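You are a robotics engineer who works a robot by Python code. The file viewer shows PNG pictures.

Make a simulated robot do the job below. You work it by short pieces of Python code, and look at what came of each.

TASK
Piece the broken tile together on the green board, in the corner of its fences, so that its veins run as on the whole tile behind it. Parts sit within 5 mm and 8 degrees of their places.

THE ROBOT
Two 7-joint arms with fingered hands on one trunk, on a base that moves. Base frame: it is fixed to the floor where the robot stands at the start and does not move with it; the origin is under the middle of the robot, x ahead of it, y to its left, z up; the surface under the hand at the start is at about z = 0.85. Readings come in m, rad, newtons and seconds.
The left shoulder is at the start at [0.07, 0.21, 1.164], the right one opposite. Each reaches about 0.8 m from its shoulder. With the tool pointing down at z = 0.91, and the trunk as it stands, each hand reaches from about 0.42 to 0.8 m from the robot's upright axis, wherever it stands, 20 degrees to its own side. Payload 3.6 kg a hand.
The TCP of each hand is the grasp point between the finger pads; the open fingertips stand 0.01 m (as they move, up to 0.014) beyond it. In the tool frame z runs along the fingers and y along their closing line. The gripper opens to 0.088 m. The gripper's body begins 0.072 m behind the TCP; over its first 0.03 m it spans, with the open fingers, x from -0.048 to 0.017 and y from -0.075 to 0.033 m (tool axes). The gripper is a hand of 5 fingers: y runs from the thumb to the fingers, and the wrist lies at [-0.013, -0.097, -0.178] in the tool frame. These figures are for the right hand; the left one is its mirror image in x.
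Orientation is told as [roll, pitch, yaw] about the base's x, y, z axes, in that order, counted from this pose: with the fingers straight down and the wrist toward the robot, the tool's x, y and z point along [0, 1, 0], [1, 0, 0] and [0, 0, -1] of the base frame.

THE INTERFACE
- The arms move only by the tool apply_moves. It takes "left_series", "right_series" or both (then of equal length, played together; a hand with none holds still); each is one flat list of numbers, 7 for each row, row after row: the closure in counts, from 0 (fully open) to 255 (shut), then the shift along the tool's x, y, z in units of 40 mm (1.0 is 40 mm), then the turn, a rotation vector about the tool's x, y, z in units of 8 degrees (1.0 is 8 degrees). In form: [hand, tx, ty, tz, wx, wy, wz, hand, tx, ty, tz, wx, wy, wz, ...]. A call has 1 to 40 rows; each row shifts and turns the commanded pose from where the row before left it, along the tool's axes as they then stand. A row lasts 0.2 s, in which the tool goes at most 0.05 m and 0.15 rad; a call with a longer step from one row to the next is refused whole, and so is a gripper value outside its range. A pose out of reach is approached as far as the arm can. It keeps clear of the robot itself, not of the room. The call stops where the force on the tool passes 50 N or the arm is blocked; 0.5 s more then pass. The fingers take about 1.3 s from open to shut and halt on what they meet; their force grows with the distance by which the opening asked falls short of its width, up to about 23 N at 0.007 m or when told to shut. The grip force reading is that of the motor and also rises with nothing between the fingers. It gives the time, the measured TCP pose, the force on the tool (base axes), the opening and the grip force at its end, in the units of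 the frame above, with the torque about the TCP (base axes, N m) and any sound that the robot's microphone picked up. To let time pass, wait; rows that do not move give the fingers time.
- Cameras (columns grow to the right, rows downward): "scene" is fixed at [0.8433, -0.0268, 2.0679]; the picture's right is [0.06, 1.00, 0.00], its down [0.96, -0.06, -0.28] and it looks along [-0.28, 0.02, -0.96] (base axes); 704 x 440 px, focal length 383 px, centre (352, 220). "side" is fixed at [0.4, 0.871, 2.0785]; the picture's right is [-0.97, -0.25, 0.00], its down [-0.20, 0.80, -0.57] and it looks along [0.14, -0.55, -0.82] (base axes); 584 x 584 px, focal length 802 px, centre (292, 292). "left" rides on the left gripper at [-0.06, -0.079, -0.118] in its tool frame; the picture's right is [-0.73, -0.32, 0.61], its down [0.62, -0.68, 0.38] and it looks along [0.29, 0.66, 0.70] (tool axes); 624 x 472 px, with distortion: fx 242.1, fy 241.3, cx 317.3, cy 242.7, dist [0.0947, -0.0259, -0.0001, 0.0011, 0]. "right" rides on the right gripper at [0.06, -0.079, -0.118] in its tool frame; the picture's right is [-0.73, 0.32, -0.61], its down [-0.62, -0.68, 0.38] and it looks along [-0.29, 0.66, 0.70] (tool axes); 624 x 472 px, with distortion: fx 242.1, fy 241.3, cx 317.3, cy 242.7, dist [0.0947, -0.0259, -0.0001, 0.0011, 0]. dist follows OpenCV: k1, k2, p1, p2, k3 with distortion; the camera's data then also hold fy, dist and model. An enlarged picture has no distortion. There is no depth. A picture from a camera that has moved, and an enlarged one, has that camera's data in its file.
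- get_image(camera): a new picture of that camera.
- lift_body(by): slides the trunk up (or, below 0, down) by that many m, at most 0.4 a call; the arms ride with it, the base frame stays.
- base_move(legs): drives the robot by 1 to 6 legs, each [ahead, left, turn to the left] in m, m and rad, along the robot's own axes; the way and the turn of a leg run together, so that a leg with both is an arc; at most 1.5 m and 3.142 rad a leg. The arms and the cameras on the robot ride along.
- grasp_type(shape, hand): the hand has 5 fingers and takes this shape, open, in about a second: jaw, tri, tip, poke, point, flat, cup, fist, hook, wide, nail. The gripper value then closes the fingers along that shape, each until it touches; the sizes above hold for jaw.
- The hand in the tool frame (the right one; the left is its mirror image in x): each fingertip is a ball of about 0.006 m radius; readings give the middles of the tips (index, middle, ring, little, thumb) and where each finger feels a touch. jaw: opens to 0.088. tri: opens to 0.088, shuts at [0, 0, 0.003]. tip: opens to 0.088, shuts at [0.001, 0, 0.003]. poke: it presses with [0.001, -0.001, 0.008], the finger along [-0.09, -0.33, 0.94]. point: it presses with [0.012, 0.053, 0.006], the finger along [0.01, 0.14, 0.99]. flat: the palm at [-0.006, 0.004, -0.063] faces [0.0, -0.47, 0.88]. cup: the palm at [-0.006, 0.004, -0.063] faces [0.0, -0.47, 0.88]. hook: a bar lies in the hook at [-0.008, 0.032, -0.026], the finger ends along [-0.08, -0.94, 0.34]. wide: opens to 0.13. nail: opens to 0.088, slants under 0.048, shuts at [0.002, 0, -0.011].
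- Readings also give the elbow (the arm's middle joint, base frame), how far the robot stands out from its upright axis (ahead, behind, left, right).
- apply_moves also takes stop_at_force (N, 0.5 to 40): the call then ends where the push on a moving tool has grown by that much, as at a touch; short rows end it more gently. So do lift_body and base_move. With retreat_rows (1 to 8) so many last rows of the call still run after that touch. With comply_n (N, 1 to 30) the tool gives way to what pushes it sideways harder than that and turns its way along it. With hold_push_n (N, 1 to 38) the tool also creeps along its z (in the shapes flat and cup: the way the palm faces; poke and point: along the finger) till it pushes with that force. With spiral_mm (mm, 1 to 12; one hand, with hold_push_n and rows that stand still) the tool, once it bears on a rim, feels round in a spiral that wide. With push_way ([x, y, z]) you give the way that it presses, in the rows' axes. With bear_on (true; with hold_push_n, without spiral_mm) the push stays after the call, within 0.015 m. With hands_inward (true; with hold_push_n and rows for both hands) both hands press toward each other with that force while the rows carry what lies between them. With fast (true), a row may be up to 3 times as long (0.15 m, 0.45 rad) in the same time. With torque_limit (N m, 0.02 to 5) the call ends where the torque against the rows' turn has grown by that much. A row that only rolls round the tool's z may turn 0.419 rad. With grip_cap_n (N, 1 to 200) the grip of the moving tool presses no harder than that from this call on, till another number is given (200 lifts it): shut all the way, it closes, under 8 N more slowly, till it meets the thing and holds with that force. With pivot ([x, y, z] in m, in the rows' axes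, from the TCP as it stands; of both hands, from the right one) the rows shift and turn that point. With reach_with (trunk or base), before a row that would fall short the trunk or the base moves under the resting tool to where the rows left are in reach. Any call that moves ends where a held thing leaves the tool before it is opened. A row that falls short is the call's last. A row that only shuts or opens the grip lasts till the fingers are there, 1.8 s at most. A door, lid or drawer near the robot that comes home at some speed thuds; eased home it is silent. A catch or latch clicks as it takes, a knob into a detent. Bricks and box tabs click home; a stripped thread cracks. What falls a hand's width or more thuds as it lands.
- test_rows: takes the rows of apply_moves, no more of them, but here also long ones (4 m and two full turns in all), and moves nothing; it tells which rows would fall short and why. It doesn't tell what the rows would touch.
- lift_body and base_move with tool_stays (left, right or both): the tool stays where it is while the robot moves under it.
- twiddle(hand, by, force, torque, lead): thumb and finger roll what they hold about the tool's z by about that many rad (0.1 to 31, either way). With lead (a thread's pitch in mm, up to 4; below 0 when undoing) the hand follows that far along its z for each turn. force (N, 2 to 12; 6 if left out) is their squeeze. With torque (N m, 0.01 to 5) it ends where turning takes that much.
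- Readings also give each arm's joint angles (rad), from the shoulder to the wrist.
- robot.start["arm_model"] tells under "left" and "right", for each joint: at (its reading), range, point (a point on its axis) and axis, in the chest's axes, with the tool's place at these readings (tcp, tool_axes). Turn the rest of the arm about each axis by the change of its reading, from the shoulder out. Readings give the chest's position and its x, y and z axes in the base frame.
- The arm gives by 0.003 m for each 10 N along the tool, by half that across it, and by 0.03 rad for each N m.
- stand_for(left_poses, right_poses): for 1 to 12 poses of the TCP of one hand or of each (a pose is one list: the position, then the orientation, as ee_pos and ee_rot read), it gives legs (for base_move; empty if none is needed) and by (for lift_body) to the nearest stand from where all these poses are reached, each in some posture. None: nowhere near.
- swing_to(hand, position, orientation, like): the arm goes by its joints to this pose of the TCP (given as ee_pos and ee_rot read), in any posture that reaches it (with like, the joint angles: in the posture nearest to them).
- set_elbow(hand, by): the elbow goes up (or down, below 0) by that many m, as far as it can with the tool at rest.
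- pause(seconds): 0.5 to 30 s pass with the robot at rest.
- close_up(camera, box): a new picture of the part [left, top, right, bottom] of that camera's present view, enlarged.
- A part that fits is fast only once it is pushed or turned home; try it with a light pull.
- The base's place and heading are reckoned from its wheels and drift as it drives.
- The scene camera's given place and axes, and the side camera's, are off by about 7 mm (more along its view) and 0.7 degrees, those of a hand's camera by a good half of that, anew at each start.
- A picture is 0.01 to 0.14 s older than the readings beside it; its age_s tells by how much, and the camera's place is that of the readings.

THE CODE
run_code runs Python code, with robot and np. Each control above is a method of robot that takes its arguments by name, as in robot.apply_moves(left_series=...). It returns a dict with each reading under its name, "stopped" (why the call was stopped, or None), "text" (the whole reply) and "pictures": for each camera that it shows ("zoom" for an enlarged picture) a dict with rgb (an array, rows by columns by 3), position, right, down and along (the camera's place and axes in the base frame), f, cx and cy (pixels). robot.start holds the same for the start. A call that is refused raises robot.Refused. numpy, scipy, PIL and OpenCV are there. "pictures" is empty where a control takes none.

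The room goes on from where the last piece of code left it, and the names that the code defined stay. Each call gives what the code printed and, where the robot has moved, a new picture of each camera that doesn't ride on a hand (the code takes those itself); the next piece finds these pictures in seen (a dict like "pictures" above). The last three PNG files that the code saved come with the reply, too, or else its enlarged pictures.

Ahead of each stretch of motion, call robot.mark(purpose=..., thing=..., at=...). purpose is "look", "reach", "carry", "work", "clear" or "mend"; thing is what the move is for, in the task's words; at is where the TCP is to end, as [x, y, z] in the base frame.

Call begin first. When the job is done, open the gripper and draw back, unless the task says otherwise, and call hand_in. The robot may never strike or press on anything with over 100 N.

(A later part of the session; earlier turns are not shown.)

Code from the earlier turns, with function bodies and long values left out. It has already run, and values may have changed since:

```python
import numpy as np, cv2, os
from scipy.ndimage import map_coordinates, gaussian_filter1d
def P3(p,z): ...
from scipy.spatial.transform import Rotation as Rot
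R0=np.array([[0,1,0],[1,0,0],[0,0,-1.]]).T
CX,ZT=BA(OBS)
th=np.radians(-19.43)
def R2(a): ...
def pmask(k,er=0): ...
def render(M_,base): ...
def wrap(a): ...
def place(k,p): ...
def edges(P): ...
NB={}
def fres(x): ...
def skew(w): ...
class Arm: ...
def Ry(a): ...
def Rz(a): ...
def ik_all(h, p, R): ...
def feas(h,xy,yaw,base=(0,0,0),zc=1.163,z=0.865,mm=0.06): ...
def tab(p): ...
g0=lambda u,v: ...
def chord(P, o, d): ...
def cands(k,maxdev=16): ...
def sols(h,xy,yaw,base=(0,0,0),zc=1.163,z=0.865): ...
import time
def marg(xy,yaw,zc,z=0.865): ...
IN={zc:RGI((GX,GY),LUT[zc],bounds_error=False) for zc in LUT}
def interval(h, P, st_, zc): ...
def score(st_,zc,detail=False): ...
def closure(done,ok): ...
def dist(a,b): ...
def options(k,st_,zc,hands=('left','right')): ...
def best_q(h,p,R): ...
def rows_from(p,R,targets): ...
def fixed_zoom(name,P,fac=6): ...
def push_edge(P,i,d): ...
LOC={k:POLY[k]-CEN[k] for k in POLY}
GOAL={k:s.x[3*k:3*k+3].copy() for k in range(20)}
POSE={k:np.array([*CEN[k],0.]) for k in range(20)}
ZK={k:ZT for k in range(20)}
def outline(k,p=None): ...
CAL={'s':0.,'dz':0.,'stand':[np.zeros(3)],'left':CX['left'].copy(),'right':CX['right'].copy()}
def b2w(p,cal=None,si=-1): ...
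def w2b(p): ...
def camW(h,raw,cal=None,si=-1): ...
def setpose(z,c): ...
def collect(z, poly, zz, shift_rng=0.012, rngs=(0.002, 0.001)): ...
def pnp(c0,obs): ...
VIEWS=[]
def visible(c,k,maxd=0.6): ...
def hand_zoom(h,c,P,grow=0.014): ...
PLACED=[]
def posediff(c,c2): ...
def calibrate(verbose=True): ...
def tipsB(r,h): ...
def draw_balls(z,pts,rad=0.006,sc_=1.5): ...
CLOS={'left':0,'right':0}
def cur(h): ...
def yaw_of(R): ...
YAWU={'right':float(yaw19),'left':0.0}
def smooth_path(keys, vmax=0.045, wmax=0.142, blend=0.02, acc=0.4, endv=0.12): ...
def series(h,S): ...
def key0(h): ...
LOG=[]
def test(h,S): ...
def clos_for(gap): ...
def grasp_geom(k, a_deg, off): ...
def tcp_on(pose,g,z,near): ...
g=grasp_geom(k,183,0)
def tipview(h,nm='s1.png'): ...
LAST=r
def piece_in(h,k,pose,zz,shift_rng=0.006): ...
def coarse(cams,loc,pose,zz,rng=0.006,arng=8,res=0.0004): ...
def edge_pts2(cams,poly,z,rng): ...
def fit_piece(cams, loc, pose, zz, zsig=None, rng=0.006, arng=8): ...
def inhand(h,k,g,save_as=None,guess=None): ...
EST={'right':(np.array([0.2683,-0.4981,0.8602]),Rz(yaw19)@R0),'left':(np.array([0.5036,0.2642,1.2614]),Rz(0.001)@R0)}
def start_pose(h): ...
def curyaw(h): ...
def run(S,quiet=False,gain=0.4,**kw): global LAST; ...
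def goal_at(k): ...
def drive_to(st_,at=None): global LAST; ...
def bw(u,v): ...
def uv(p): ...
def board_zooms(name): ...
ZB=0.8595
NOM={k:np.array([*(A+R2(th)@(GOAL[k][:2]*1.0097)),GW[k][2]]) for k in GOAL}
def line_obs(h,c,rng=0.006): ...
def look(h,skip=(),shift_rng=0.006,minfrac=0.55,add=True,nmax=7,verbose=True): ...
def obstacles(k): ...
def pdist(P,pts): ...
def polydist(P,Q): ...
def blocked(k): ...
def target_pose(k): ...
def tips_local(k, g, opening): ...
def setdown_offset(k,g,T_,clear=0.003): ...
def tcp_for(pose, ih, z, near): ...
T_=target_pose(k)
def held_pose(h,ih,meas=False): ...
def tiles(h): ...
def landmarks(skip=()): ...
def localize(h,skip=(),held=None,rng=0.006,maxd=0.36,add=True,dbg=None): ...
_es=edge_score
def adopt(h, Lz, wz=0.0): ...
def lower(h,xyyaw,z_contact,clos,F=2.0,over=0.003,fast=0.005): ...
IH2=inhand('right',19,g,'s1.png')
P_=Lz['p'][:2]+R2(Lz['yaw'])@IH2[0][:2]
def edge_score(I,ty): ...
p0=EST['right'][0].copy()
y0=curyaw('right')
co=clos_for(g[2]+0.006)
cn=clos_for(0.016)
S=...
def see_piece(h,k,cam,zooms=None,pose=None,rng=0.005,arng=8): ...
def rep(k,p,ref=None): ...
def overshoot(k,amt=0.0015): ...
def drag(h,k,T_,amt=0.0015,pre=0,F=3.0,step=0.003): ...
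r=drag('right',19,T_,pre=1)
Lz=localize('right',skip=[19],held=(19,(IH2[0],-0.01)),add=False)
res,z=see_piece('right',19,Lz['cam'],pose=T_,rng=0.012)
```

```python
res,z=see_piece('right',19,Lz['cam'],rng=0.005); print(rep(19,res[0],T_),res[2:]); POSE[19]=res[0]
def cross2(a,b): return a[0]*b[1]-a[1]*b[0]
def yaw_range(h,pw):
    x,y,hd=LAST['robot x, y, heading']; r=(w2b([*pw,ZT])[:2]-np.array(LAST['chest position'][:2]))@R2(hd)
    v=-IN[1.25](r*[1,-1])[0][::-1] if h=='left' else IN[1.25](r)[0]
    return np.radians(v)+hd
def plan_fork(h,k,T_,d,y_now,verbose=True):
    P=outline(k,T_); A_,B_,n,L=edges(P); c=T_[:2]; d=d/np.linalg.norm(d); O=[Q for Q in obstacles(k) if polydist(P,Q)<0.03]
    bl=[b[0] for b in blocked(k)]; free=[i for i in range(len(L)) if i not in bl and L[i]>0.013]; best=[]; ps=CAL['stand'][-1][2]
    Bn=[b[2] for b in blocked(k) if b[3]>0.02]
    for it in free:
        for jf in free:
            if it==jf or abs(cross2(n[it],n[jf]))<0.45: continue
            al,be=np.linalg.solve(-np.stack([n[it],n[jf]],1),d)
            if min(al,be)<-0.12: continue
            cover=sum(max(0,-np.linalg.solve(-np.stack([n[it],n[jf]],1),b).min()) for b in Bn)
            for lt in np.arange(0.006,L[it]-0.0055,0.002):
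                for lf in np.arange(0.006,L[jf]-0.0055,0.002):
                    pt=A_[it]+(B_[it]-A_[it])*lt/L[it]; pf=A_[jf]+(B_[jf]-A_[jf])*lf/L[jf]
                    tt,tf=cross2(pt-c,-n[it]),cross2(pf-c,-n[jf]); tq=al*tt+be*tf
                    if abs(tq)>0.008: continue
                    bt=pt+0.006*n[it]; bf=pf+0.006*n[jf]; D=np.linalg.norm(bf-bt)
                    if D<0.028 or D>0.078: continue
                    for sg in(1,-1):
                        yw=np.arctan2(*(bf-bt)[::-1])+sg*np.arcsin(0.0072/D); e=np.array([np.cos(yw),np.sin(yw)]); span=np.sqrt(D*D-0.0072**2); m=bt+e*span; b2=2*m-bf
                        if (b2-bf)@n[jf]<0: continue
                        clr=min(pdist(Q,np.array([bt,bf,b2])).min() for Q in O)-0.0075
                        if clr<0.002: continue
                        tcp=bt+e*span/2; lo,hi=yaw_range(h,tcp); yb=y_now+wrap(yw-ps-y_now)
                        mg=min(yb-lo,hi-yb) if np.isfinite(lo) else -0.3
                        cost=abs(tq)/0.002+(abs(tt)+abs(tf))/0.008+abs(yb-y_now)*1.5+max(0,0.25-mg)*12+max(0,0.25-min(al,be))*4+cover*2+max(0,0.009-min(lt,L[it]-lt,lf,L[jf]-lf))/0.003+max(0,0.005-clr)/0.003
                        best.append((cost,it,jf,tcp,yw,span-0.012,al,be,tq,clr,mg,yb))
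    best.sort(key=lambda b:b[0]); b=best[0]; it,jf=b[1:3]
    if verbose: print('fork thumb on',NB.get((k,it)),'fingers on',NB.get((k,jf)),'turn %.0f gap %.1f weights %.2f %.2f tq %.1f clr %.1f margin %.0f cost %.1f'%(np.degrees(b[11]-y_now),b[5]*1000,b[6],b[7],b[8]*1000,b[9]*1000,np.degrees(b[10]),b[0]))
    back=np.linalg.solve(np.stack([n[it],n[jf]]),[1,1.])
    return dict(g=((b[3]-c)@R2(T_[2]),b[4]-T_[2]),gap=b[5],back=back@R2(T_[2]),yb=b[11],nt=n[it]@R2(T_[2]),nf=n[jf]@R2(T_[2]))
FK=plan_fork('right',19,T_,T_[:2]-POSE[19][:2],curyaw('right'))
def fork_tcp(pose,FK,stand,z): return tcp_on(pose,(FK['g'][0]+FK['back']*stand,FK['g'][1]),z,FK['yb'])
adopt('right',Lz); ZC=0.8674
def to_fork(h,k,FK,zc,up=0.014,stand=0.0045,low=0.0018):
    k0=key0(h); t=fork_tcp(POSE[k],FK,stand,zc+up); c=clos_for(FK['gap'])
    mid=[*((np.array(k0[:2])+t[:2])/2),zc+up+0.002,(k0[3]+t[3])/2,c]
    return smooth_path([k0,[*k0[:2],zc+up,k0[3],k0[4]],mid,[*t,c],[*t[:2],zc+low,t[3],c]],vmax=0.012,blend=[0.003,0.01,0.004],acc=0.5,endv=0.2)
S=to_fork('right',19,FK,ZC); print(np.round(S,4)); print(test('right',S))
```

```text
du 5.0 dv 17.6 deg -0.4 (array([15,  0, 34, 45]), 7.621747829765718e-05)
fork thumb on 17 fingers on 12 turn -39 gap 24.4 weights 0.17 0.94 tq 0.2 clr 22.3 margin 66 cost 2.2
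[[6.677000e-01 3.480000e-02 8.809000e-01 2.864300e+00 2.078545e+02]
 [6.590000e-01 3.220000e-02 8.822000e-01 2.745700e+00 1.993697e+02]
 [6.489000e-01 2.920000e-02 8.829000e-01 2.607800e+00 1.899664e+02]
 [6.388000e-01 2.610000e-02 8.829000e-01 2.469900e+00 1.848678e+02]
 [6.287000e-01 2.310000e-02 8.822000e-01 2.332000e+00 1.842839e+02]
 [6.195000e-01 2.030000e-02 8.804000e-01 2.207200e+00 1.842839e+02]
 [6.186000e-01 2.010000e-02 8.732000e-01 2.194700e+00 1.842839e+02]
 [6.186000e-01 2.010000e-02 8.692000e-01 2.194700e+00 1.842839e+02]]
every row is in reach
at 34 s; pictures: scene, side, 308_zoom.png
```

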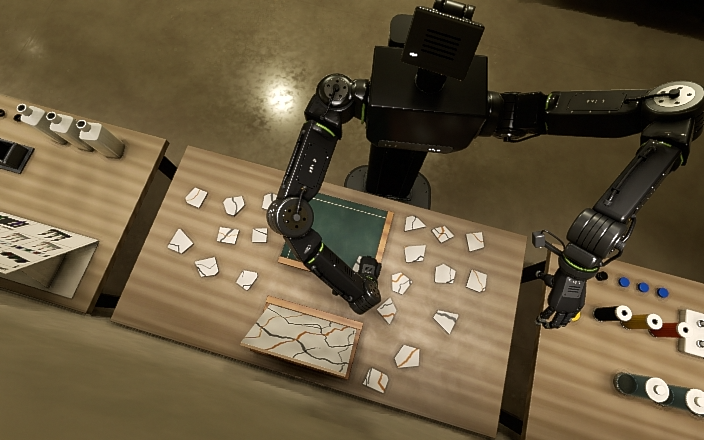

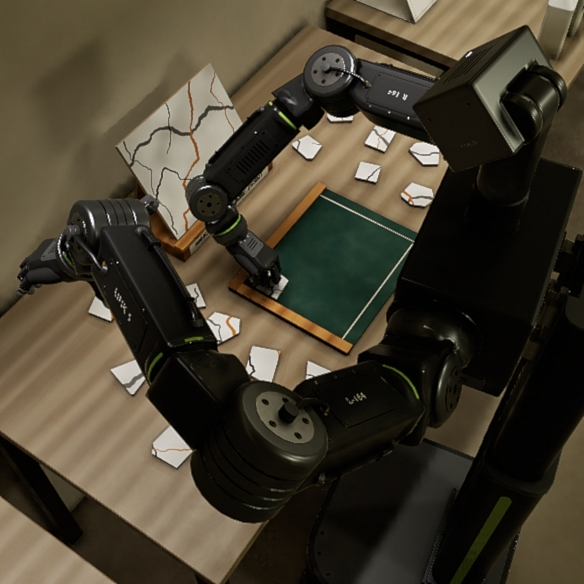

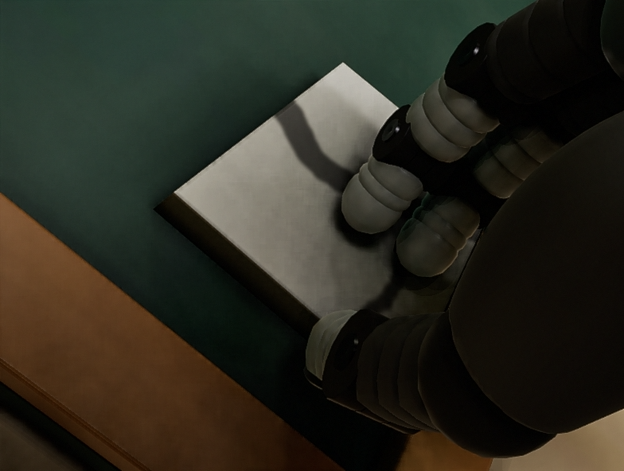

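```python
def to_fork(h,k,FK,zc,up=0.0135,stand=0.0045,low=0.0018):
    k0=key0(h); t=fork_tcp(POSE[k],FK,stand,zc+up); c=clos_for(FK['gap']); S=[]
    for z in(zc+0.006,zc+up-0.002):
        if z>k0[2]+0.002: S.append([*k0[:2],z,k0[3],k0[4]])
    dxy=np.array(t[:2])-k0[:2]; dy=t[3]-k0[3]; n=int(np.ceil(max(4,np.linalg.norm(dxy)/0.011,abs(dy)/0.115)))
    for i in range(1,n+1):
        a=i/n; s_=0.6*a+0.4*(0.5-0.5*np.cos(np.pi*a)); cc_=np.clip((i-1)/max(1,n-2.5),0,1)
        S.append([*(k0[:2]+dxy*s_),zc+up+0.002*np.sin(np.pi*a),k0[3]+dy*s_,k0[4]+(c-k0[4])*cc_])
    S+=[[*t[:2],zc+z,t[3],c] for z in(up-0.003,up-0.0075,low+0.001,low)]
    return np.array(S)
S=to_fork('right',19,FK,ZC); print(len(S),test('right',S))
r=run({'right':S},gain=0); print(r['right_fingertips'],r.get('right_touch'))
def piece_mask(h,k):
    hp,hz=POSE[k],ZK[k]; pw=b2w(EST[h][0]); yw=yaw_of(EST[h][1])+CAL['stand'][-1][2]
    return (k,(np.array([*((hp[:2]-pw[:2])@R2(yw)),hp[2]-yw]),hz-pw[2]))
Lz=localize('right',skip=[19],held=piece_mask('right',19),add=True,dbg='s2.png')
res,z=see_piece('right',19,Lz['cam'],rng=0.005); print(rep(19,res[0],T_),res[2:]); tipview('right')
```

```text
11 every row is in reach
right n 11 t 36.9 stop  pos [0.6184 0.0189 0.8687] err [-0.2 -1.2 -0.5] rot [ 0.001  0.002 -0.003] F [-0.5, 0.3, -0.1] gap 0.0244 grip 0.1
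[[0.0068, 0.0188, 0.0029], [-0.0073, 0.0186, 0.0028], [-0.0208, -0.0067, -0.0474], [-0.0315, -0.0076, -0.0522], [-0.0001, -0.0188, 0.0021]] None
marks {'white': 85, 'fence': 94, 'piece': 121} of 334 rms 0.28 TCP seen minus est: uv [-0.  -0.9] z -2.8 deg -0.0 sd [0.4 0.2]
du 5.2 dv 17.7 deg -0.3 (array([ 7, 18, 54,  4]), 8.418223566755439e-05)
at 37 s; pictures: scene, side, s2.png, s1.png
```

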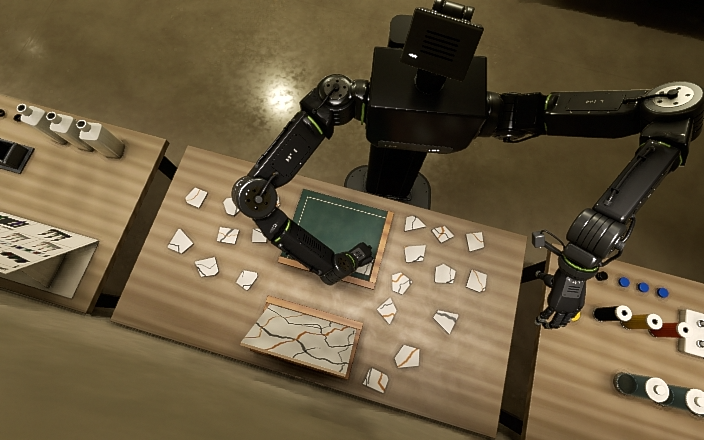

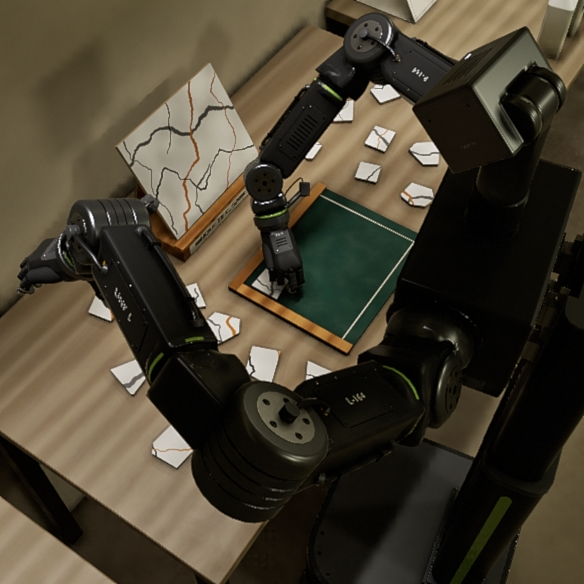

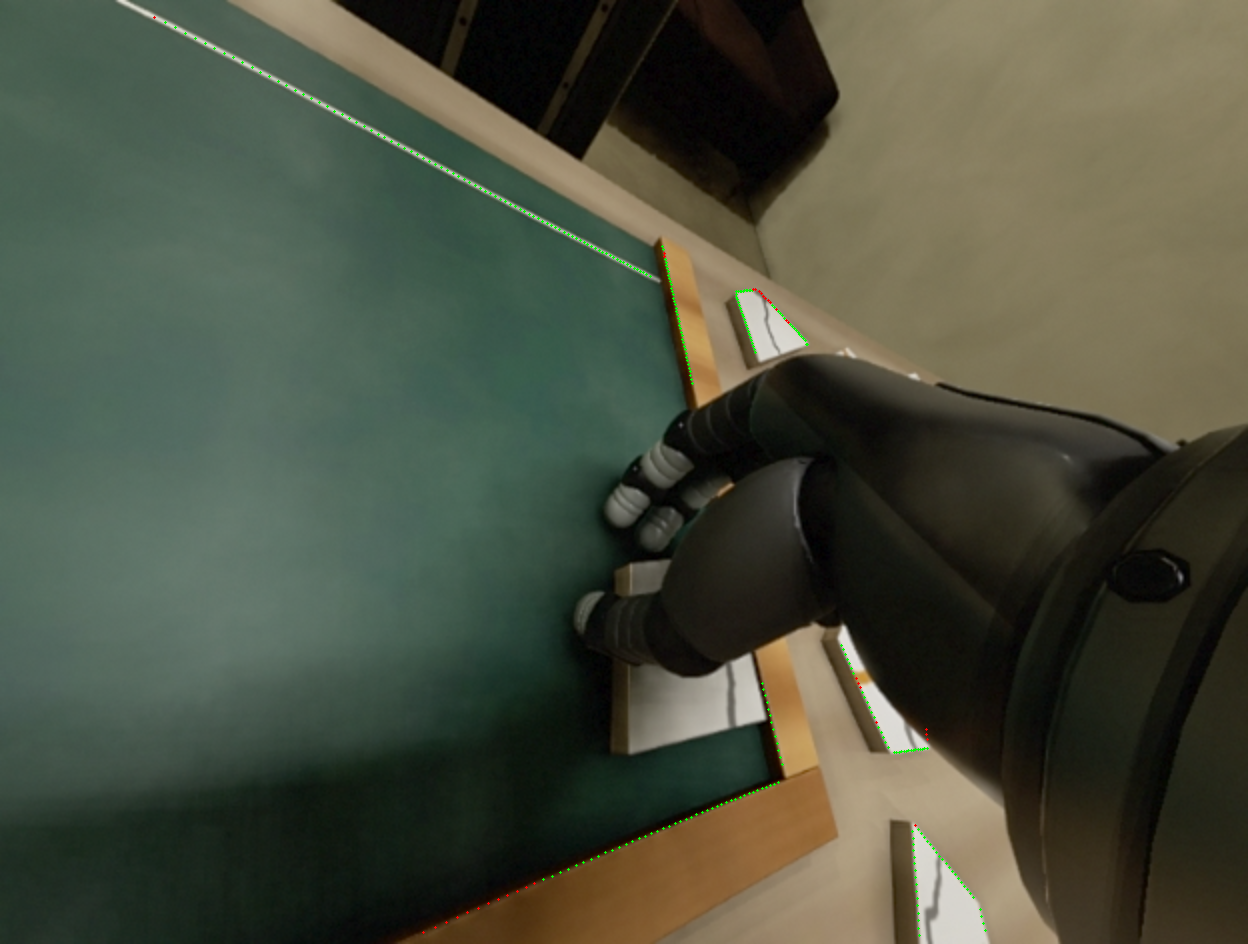

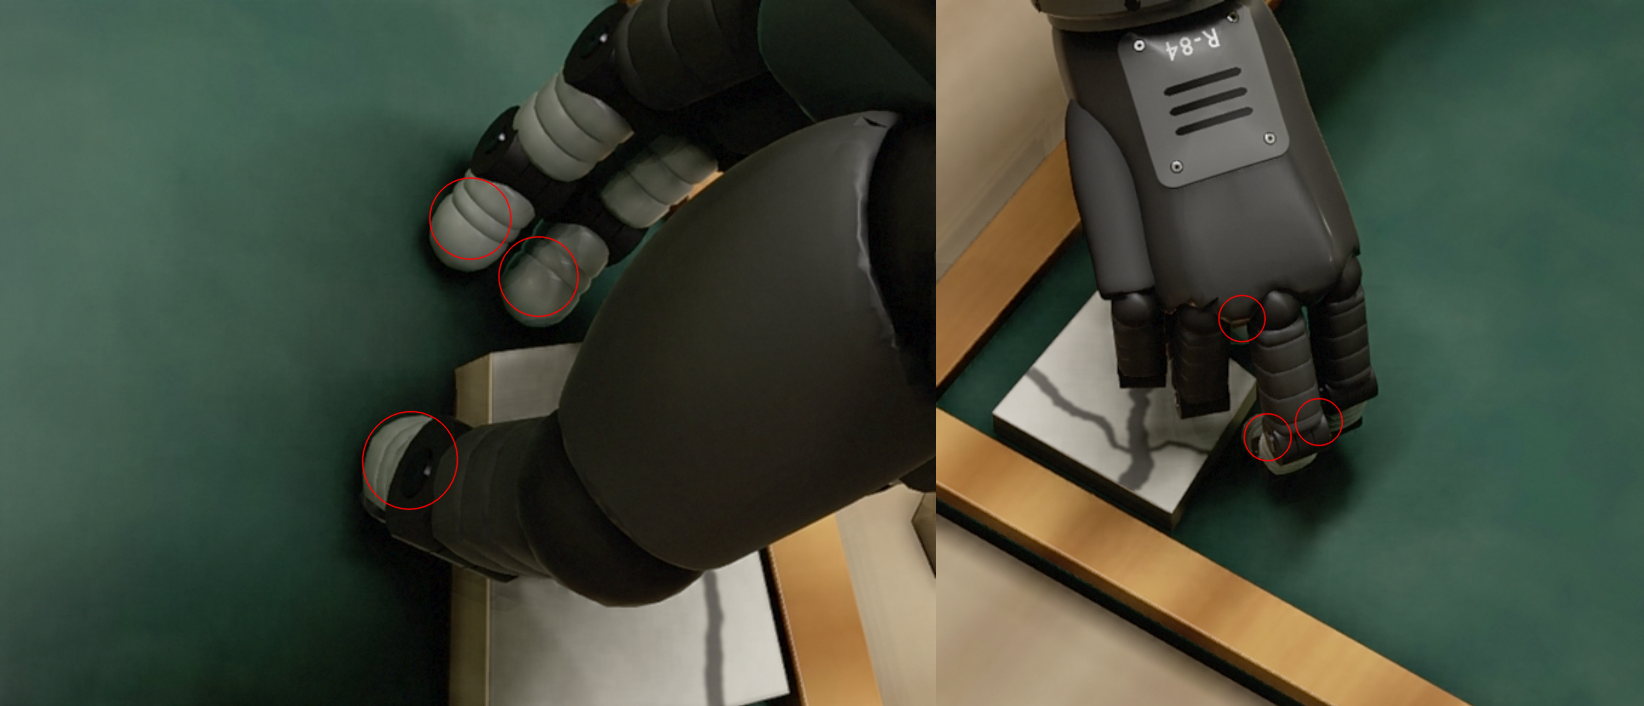

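```python
adopt('right',Lz)
def push(h,k,T_,FK,extra=0.0006,F=4.0,step=0.0045):
    k0=key0(h); t=fork_tcp(T_,FK,-extra,k0[2]); d=np.array(t[:2])-k0[:2]; L=np.linalg.norm(d); s_=[];rem=L
    for st_ in(0.0008,0.0012,0.002,0.003):
        if rem>0: s_.append(rem); rem-=st_
    if rem>0: n=int(np.ceil(rem/step)); s_+=[rem*i/n for i in range(n,0,-1)]
    S=[[*(k0[:2]+d*a/L),k0[2],k0[3]+(t[3]-k0[3])*a/L,k0[4]] for a in sorted(s_)]
    return run({h:np.array(S)},gain=0,stop_at_force=F)
r=push('right',19,T_,FK); print(r.get('right_touch'),r['right_fingertips'])
POSE[19]=T_.copy()
Lz=localize('right',skip=[19],held=piece_mask('right',19),add=True)
res,z=see_piece('right',19,Lz['cam'],rng=0.005); print(rep(19,res[0],T_),res[2:]); tipview('right')
```

```text
right n 8 t 38.8 stop  pos [0.6412 0.0207 0.8677] err [-1.7 -0.7 -1.5] rot [-0.001  0.003  0.   ] F [-0.2, -1.2, 0.7] gap 0.0248 grip 0.1
[None, [-0.0109, 0.0153, 0.0047], None, None, [-0.0008, -0.0187, 0.006]] [[0.0068, 0.0188, 0.0029], [-0.0073, 0.0186, 0.0028], [-0.0208, -0.0067, -0.0474], [-0.0315, -0.0076, -0.0522], [-0.0001, -0.0188, 0.0021]]
marks {'white': 73, 'fence': 91, 'piece': 146} of 344 rms 0.31 TCP seen minus est: uv [-0.4  0.3] z -2.9 deg 0.23 sd [0.4 0.2]
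du 0.1 dv 0.6 deg 0.1 (array([14, 13, 42,  9]), 0.00011735707835395971)
at 39 s; pictures: scene, side, s1.png
```

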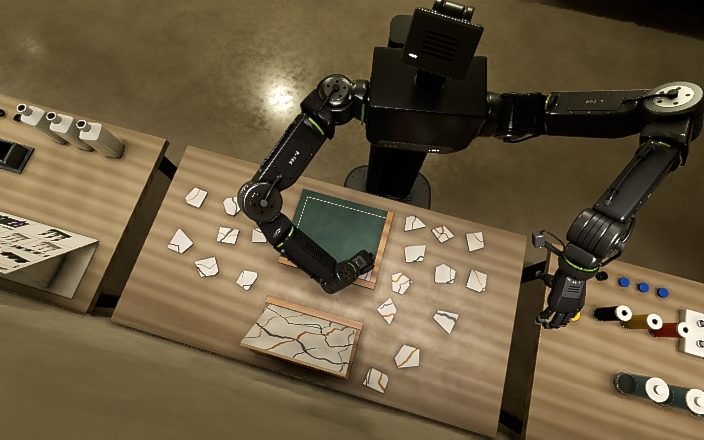

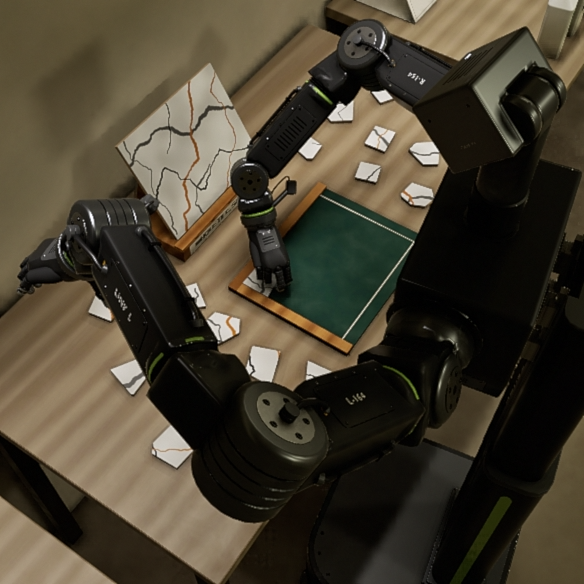

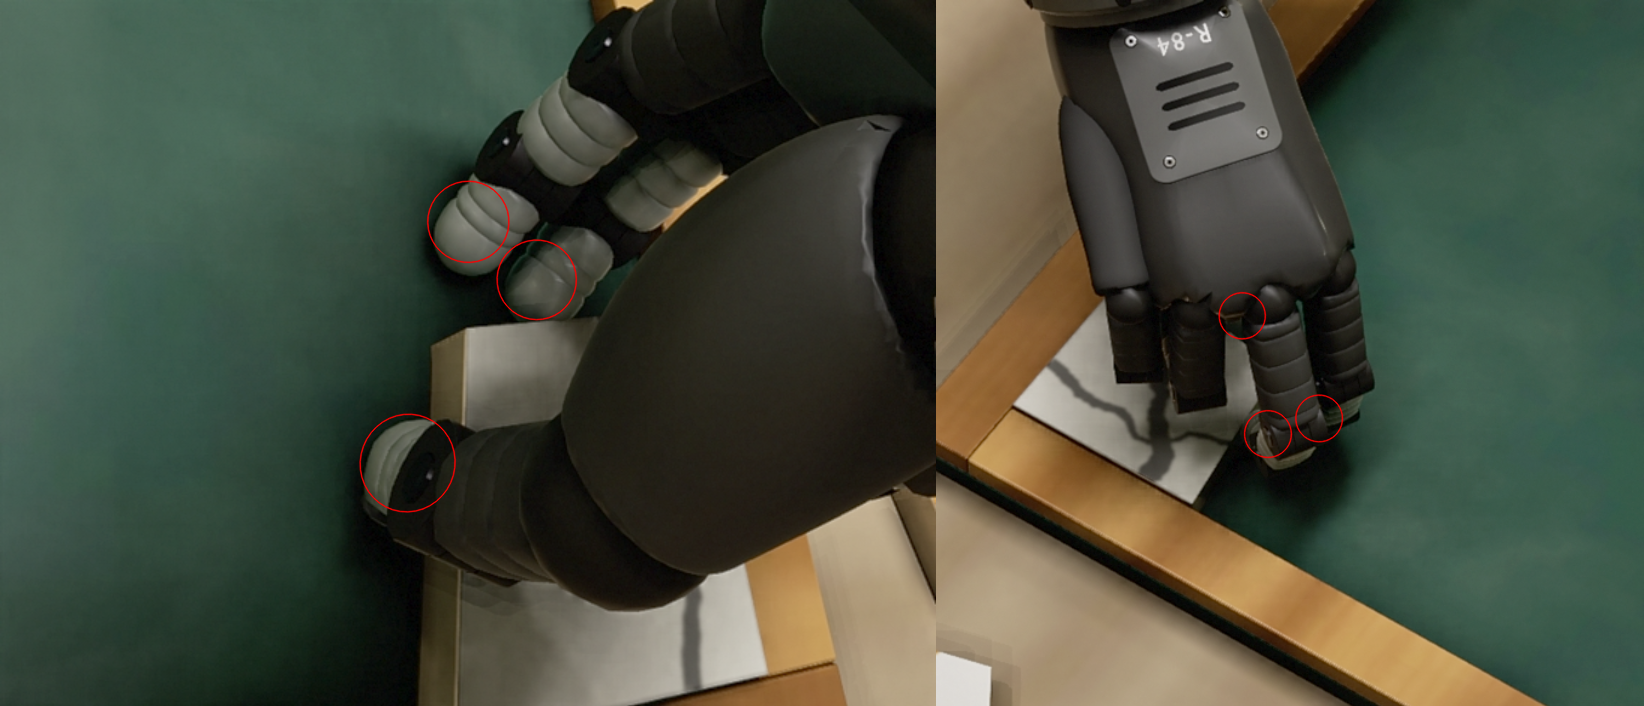

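```python
POSE[19]=res[0]; PLACED.append(19); adopt('right',Lz); calibrate()
def stand_now():
    x,y,hd=LAST['robot x, y, heading']; c=b2w([*LAST['chest position'][:2],0.86]); return (*tab(c)[:2],np.degrees(hd+CAL['stand'][-1][2]-th))
def tri_ok(k,a,off):
    # both fingers on one edge, clear of its ends; depth difference small
    P=place(k,GOAL[k])-GOAL[k][:2]; d=np.array([np.cos(np.radians(a)),np.sin(np.radians(a))]); l=np.array([-d[1],d[0]])
    c=[chord(P,l*(off+e),d) for e in(-0.0095,0,0.0095)]
    return c[0][1]==c[2][1]
def choose(k,hands=('right','left'),n=4):
    st_=stand_now(); out=[]
    for sc_,h,yp,y,m,c in options(k,st_,1.25,hands):
        off=c[1] if (y-c[0])%360==0 else -c[1]
        ok=tri_ok(k,y,off); out.append((sc_-(0 if ok else 15),h,yp,y,off,m,ok,c))
    out.sort(key=lambda r:-r[0]); seen_=[]; res=[]
    for o in out:
        if all(o[1]!=s_[1] or abs(o[3]-s_[3])>25 or abs(o[2]-s_[2])>25 for s_ in seen_): seen_.append(o); res.append(o)
    for o in res[:n]: print('  ',k,round(o[0],1),o[1:])
    return res
print(stand_now())
for k in(17,12,11,10,16,5): choose(k)
```

```text
scale -0.0062(0.0013) dz 0.0015(0.0020) stand [-2.1  0.7 -3. ] [0.4 0.5 1.8]
L [-1.1  1.7 -2.5  1.9  3.1  0.5] [1.5 1.1 1.5 1.6 1.6 1.6]
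R [ 2.7  4.4  1.2 -5.  -9.2 -3.8] [1.3 0.9 1.4 1.2 1.  1.3]
res [0.4, 0.4, 0.7, 0.8, 0.4, 0.5, 0.5, 0.5, 0.6, 0.4]
(np.float64(0.1867163109236176), np.float64(0.27545015736080425), np.float64(9.805408632043036))
   17 21.6 ('right', -51, 183, 0, 27, np.True_, (3, 0, 2.9, 0.0126, 0.0632, 'far', 11))
   12 20.3 ('right', -49, 192, 0, 43, np.True_, (12, 0, 5.1, 0.02, 0.0585, 19, 5))
   11 19.9 ('right', 73, 177, 0, 17, np.True_, (177, 0, 4.9, 0.0165, 0.047, 9, 17))
   11 14.7 ('right', -8, 96, 0, 76, np.True_, (96, 0, 13.2, 0.0147, 0.0532, 12, 16))
   10 26.9 ('right', 208, 180, 0, 16, np.True_, (0, 0, 0.4, 0.0125, 0.0439, 'far', 16))
   16 18.9 ('right', -8, 183, 0, 18, np.True_, (3, 0, 2.6, 0.0142, 0.0571, 10, 0))
   5 30.9 ('right', 95, 96, 0, 36, np.True_, (96, 0, 6.0, 0.0169, 0.0605, 'left', 9))
   5 30.9 ('left', -85, -84, 0, 70, np.True_, (96, 0, 6.0, 0.0169, 0.0605, 'left', 9))
   5 -4.5 ('left', -181, -180, 0, 7, np.True_, (0, 0, 14.9, 0.0109, 0.0559, 12, 3))
   5 -5.5 ('left', -154, -153, 0.002, 34, np.False_, (27, -0.002, 13.0, 0.0071, 0.0577, 12, 6))
at 39 s; pictures: none, as the robot has not moved
```

```python
J={}
ZPICK=0.8598; ZC=0.8676
def tyaw(deg): return np.radians(deg)+th-CAL['stand'][-1][2]
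def prepare(k,h,yp,y,off,margin=0.013):
    g=grasp_geom(k,y,off); d=np.array([np.cos(g[1]),np.sin(g[1])]); gp=(g[0]+0.0012*d,g[1])
    tips=tips_local(k,g,margin/2)@R2(POSE[k][2]).T+POSE[k][:2]
    clr=min(pdist(Q,tips).min() for Q in [outline(j) for j in POSE if j!=k]+obstacles(k)[-2:])-0.0075
    J[h]=dict(k=k,g=g,gp=gp,ypick=tyaw(yp),yplace=tyaw(y),open=clos_for(g[2]+2*g[3]+margin))
    print('shard',k,'width %.1f'%(g[2]*1000),'clearance at pick %.0f mm'%(clr*1000)); return J[h]
def retreat_keys(h):
    k0=key0(h); FK=J.get(h+'_fork')
    if FK is None: return [k0]
    b=FK[0]; b=b/np.linalg.norm(b)
    return [k0,[*(k0[:2]+0.003*b),k0[2]+0.003,k0[3],k0[4]],[*(k0[:2]+0.005*b),k0[2]+0.025,k0[3],k0[4]]]
def approach_path(h,zt=0.915,via=None):
    j=J[h]; t=tcp_on(POSE[j['k']],j['gp'],ZPICK+0.015,j['ypick']); keys=retreat_keys(h); a=np.array(keys[-1]); b=np.array([*t,j['open']]); bl=[0.002,0.015][:len(keys)-1]
    for s_ in(0.2,0.85):
        m=a+(b-a)*s_; m[2]=max(zt,m[2]); m[3]=a[3]+(b[3]-a[3])*(0.17 if s_<0.5 else 0.93); m[4]=a[4]+(b[4]-a[4])*min(1,s_*3)
        if via is not None: m[:2]+=via
        keys.append(m); bl.append(0.05)
    keys+=[[*t[:2],ZPICK+0.03,t[3],j['open']],b]; bl.append(0.012)
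    return smooth_path(keys,blend=bl)
def go(h,S,**kw):
    t=test(h,S) if len(S)<=40 else 'too long'
    if not t.startswith('every'): print('NOT RUN',len(S),t); return None
    return run({h:S},**kw)
def approach(h,**kw):
    j=J[h]; S=approach_path(h,**kw)
    robot.mark(purpose='reach',thing='shard %d of the broken tile'%j['k'],at=[float(S[-1,0]),float(S[-1,1]),ZPICK])
    r=go(h,S)
    if r: J[h+'_fork']=None; print(r[h+'_joint angles'])
    return r
J['right_fork']=(FK['back']@R2(T_[2]).T,)
prepare(17,'right',-51,183,0); r=approach('right')
if r: Lz=localize('right',dbg='s1.png'); calibrate()
```

```text
shard 17 width 63.2 clearance at pick 45 mm
right n 28 t 45.8 stop  pos [ 0.4176 -0.3813  0.8726] err [-4.7 -0.6 -2.2] rot [ 0.008 -0.002 -0.004] F [-0.1, 0.3, -0.8] gap 0.0755 grip 0.0
[1.958, 2.229, -2.475, 2.107, 0.353, -1.033, 1.457]
marks {'white': 0, 'fence': 0, 'piece': 350} of 385 rms 0.31 TCP seen minus est: uv [-1.3 -1.2] z -1.9 deg 0.06 sd [0.2 0.2]
scale -0.0065(0.0013) dz 0.0016(0.0020) stand [-1.6  0.7 -1.3] [0.4 0.4 1.6]
L [-1.6  1.6 -2.1  2.3  3.7  0.9] [1.5 1.1 1.5 1.6 1.6 1.6]
R [ 2.4  4.   1.  -5.4 -9.1 -3.2] [1.2 0.8 1.4 1.2 1.  1.3]
res [0.4, 0.7, 0.7, 0.8, 0.5, 0.5, 0.7, 0.8, 0.6, 0.3, 0.8]
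at 46 s; pictures: scene, side, s1.png
```

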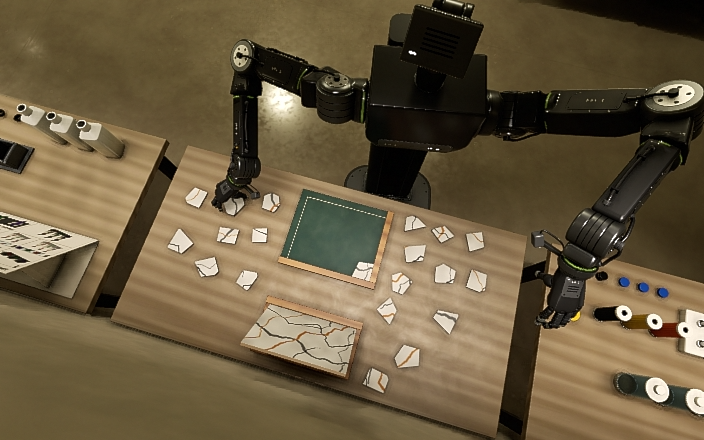

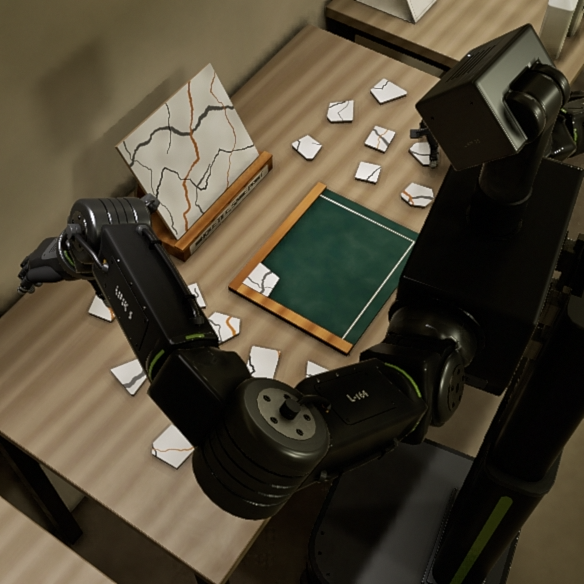

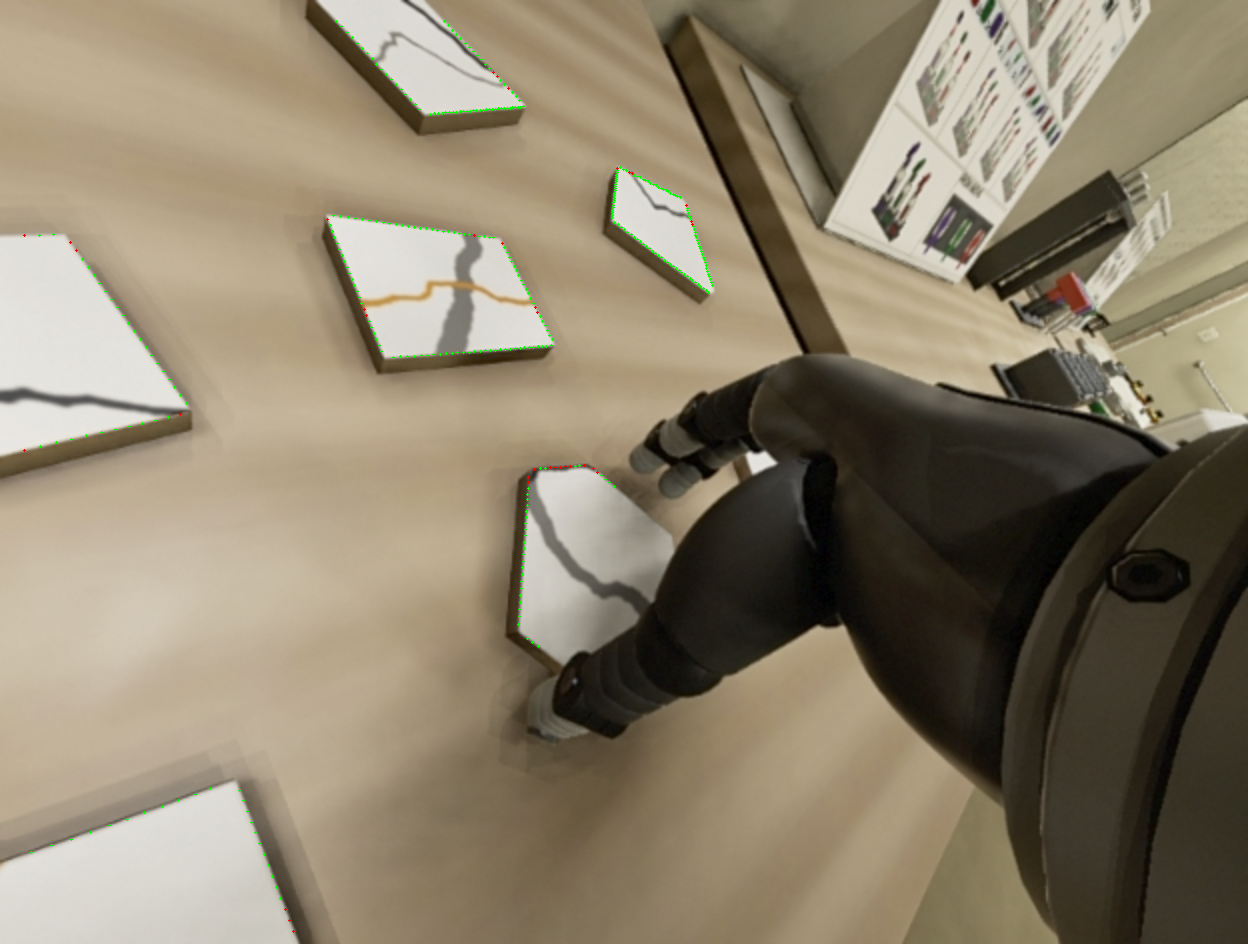

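```python
def commanded(h):
    tl=np.array(LAST[h+'_fingertips']); key=h+' fingertips at the last pose, as now bent (base frame)'; X=[];Y=[]
    for sh_ in([0,0,0],[0.3,0,0],[-0.3,0,-0.1],[0,0.3,-0.1],[0,-0.3,0]):
        r=robot.test_rows(**{h+'_series':[float(round(CLOS[h])),*(np.array(sh_)/0.04).tolist(),0,0,0]}); X.append(tl+sh_); Y.append(np.array(r[key]))
    Xm=np.array([x.mean(0) for x in X]); Ym=np.array([y.mean(0) for y in Y])
    U,S_,Vt=np.linalg.svd((Ym-Ym.mean(0)).T@(Xm-Xm.mean(0))); R=U@np.diag([1,1,np.linalg.det(U@Vt)])@Vt; p=Ym.mean(0)-R@Xm.mean(0)
    return p,R,np.abs(Ym-Xm@R.T-p).max()
t0=time.time(); p,R,e=commanded('right'); print(time.time()-t0,p,Rot.from_matrix(R@R0.T).as_euler('xyz'),e)
print(cur('right')[0],LAST['right_ee_rot'],LOG[-1][0]['right'][-1],w2b(Lz['p']),Lz['yaw']-CAL['stand'][-1][2])
```

```text
1.174893856048584 [ 0.41974861 -0.38137996  0.87213308] [ 0.00328064  0.00331832 -1.22970865] 0.00016073497466373432
[ 0.4176 -0.3813  0.8726] [0.005, 0.007, -1.229] [ 0.42232211 -0.38066539  0.8748     -1.22487068 33.3322321 ] [ 0.41802156 -0.38031685  0.87051086] -1.2295398296887836
at 46 s; pictures: scene, side
```

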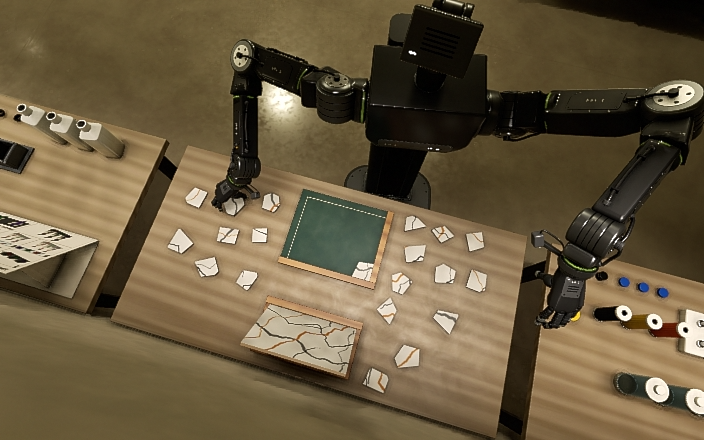

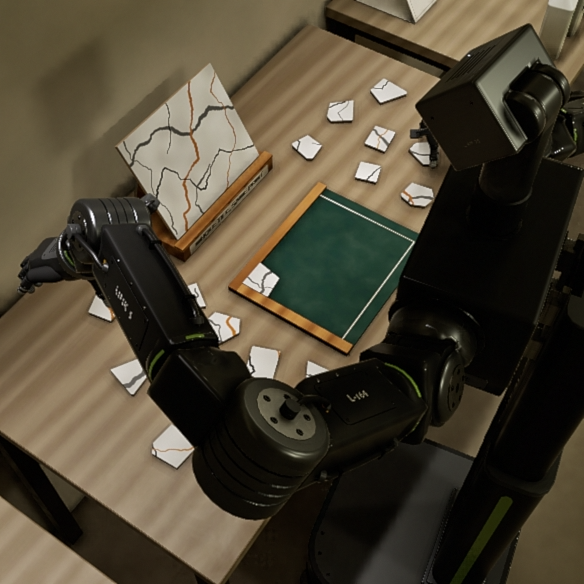

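```python
CMDP={'right':(p,R)}; OFF={'right':np.zeros(3),'left':np.zeros(3)}; CMDP['left']=commanded('left')[:2]
def sync_est():
    for h in CMDP: EST[h]=(CMDP[h][0]+OFF[h],CMDP[h][1])
sync_est()
def resync(h,full=False):
    if full: CMDP[h]=commanded(h)[:2]
    else:
        r=robot.test_rows(**{h+'_series':[float(round(CLOS[h])),0,0,0,0,0,0]}); Y=np.array(r[h+' fingertips at the last pose, as now bent (base frame)'])
        CMDP[h]=((Y-np.array(LAST[h+'_fingertips'])@CMDP[h][1].T).mean(0),CMDP[h][1])
    sync_est()
def run(S,quiet=False,gain=None,**kw):
    global LAST
    n=max(len(v) for v in S.values()); S={h:np.concatenate([v,np.repeat(np.array(v)[-1:],n-len(v),0)]) for h,v in S.items()}
    r=robot.apply_moves(**{h+'_series':series(h,v) for h,v in S.items()},**kw); LAST=r; LOG.append((S,{a:b for a,b in r.items() if a!='pictures'}))
    for h,v in S.items():
        CLOS[h]=v[-1,4]; p,R=cur(h); CMDP[h]=(v[-1,:3]-OFF[h],Rz(v[-1,3])@R0); YAWU[h]=v[-1,3]
        if r['stopped'] or 'hold_push_n' in kw:
            j=np.argmin(np.linalg.norm(v[:,:3]-OFF[h]-p,axis=1)+0.1*np.abs(wrap(v[:,3]-yaw_of(R)))); YAWU[h]=v[j,3]
            if r['stopped']: CLOS[h]=v[j,4]
            resync(h,full=abs(v[max(0,j-2),3]-v[-1,3])>0.002)
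        sync_est(); err=p-CMDP[h][0]; er=Rot.from_matrix(R@CMDP[h][1].T).as_rotvec()
        if not quiet or r['stopped']: print(h,'n',n,'t',r['time_s'],(r['stopped'] or '')[:70],'cmd',CMDP[h][0].round(4),'err',(err*1000).round(1),'rot',np.abs(er).max().round(3),'F',r[h+'_ft_force'],'gap',r[h+'_finger_gap'],'grip',r[h+'_gripper_force'])
    return r
def adopt(h,Lz):
    if Lz is None: return
    e=w2b(Lz['p'])-CMDP[h][0]; OFF[h]=np.array([e[0],e[1],0.]); sync_est()
def free(h): OFF[h]=np.zeros(3); sync_est()
def lower(h,t,z_contact,clos,F=2.0,over=0.0035):
    p0=EST[h][0]; y0=curyaw(h); z1=z_contact+0.0025; n=max(2,int(np.ceil((p0[2]-z1)/0.0045))); S=[]; dxy=np.array(t[:2])-p0[:2]
    if np.linalg.norm(dxy)>0.002: S.append([*(p0[:2]+0.7*dxy),p0[2]-0.0007,y0+(t[3]-y0)*0.7,clos])
    for i in range(1,n+1): S.append([t[0],t[1],p0[2]+(z1-p0[2])*i/n,t[3],clos])
    S+=[[t[0],t[1],z,t[3],clos] for z in np.arange(z1-0.0012,z_contact-over-0.0006,-0.0012)]
    return run({h:np.array(S)},stop_at_force=F)
def grip(h,Lz):
    j=J[h]; k=j['k']; adopt(h,Lz); t=tcp_on(POSE[k],j['gp'],0,curyaw(h))
    r=lower(h,t,ZPICK,CLOS[h])
    if not r['stopped'] or abs(CMDP[h][0][2]-ZPICK)>0.004: print('unexpected height'); return None
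    p0=EST[h][0]; r=run({h:np.array([[*p0,curyaw(h),255]])},grip_cap_n=8); j['zpick']=p0[2]; print(r.get(h+'_touch'))
    j['ih']=inhand(h,k,j['g'],'ih.png'); return j['ih']
Lz=localize('right',add=False); grip('right',Lz)
```

```text
marks {'white': 0, 'fence': 0, 'piece': 358} of 385 rms 0.3 TCP seen minus est: uv [-0.2  2.4] z -1.6 deg 0.06 sd [0.2 0.2]
right n 9 t 48.0 stopped in row 9 (right hand): the force on the tool changed by as muc cmd [ 0.4234 -0.3816  0.8601] err [ 0.3 -0.  -0.1] rot 0.0 F [0.4, 0.7, 0.1] gap 0.0754 grip 0.1
right n 1 t 49.7  cmd [ 0.4234 -0.3816  0.8601] err [ 0.2 -0.2 -0.3] rot 0.002 F [0.5, 0.4, 0.3] gap 0.0577 grip 8.0
[[0.0059, 0.0329, 0.0029], [-0.0076, 0.0321, 0.0039], None, None, [0.0001, -0.0317, 0.0021]]
in hand: off mm [ 0.3 -1.6] deg 0.8 top z -1.2 [14 12  0  0  4 47] rms 0.19
at 50 s; pictures: scene, side, ih.png
```

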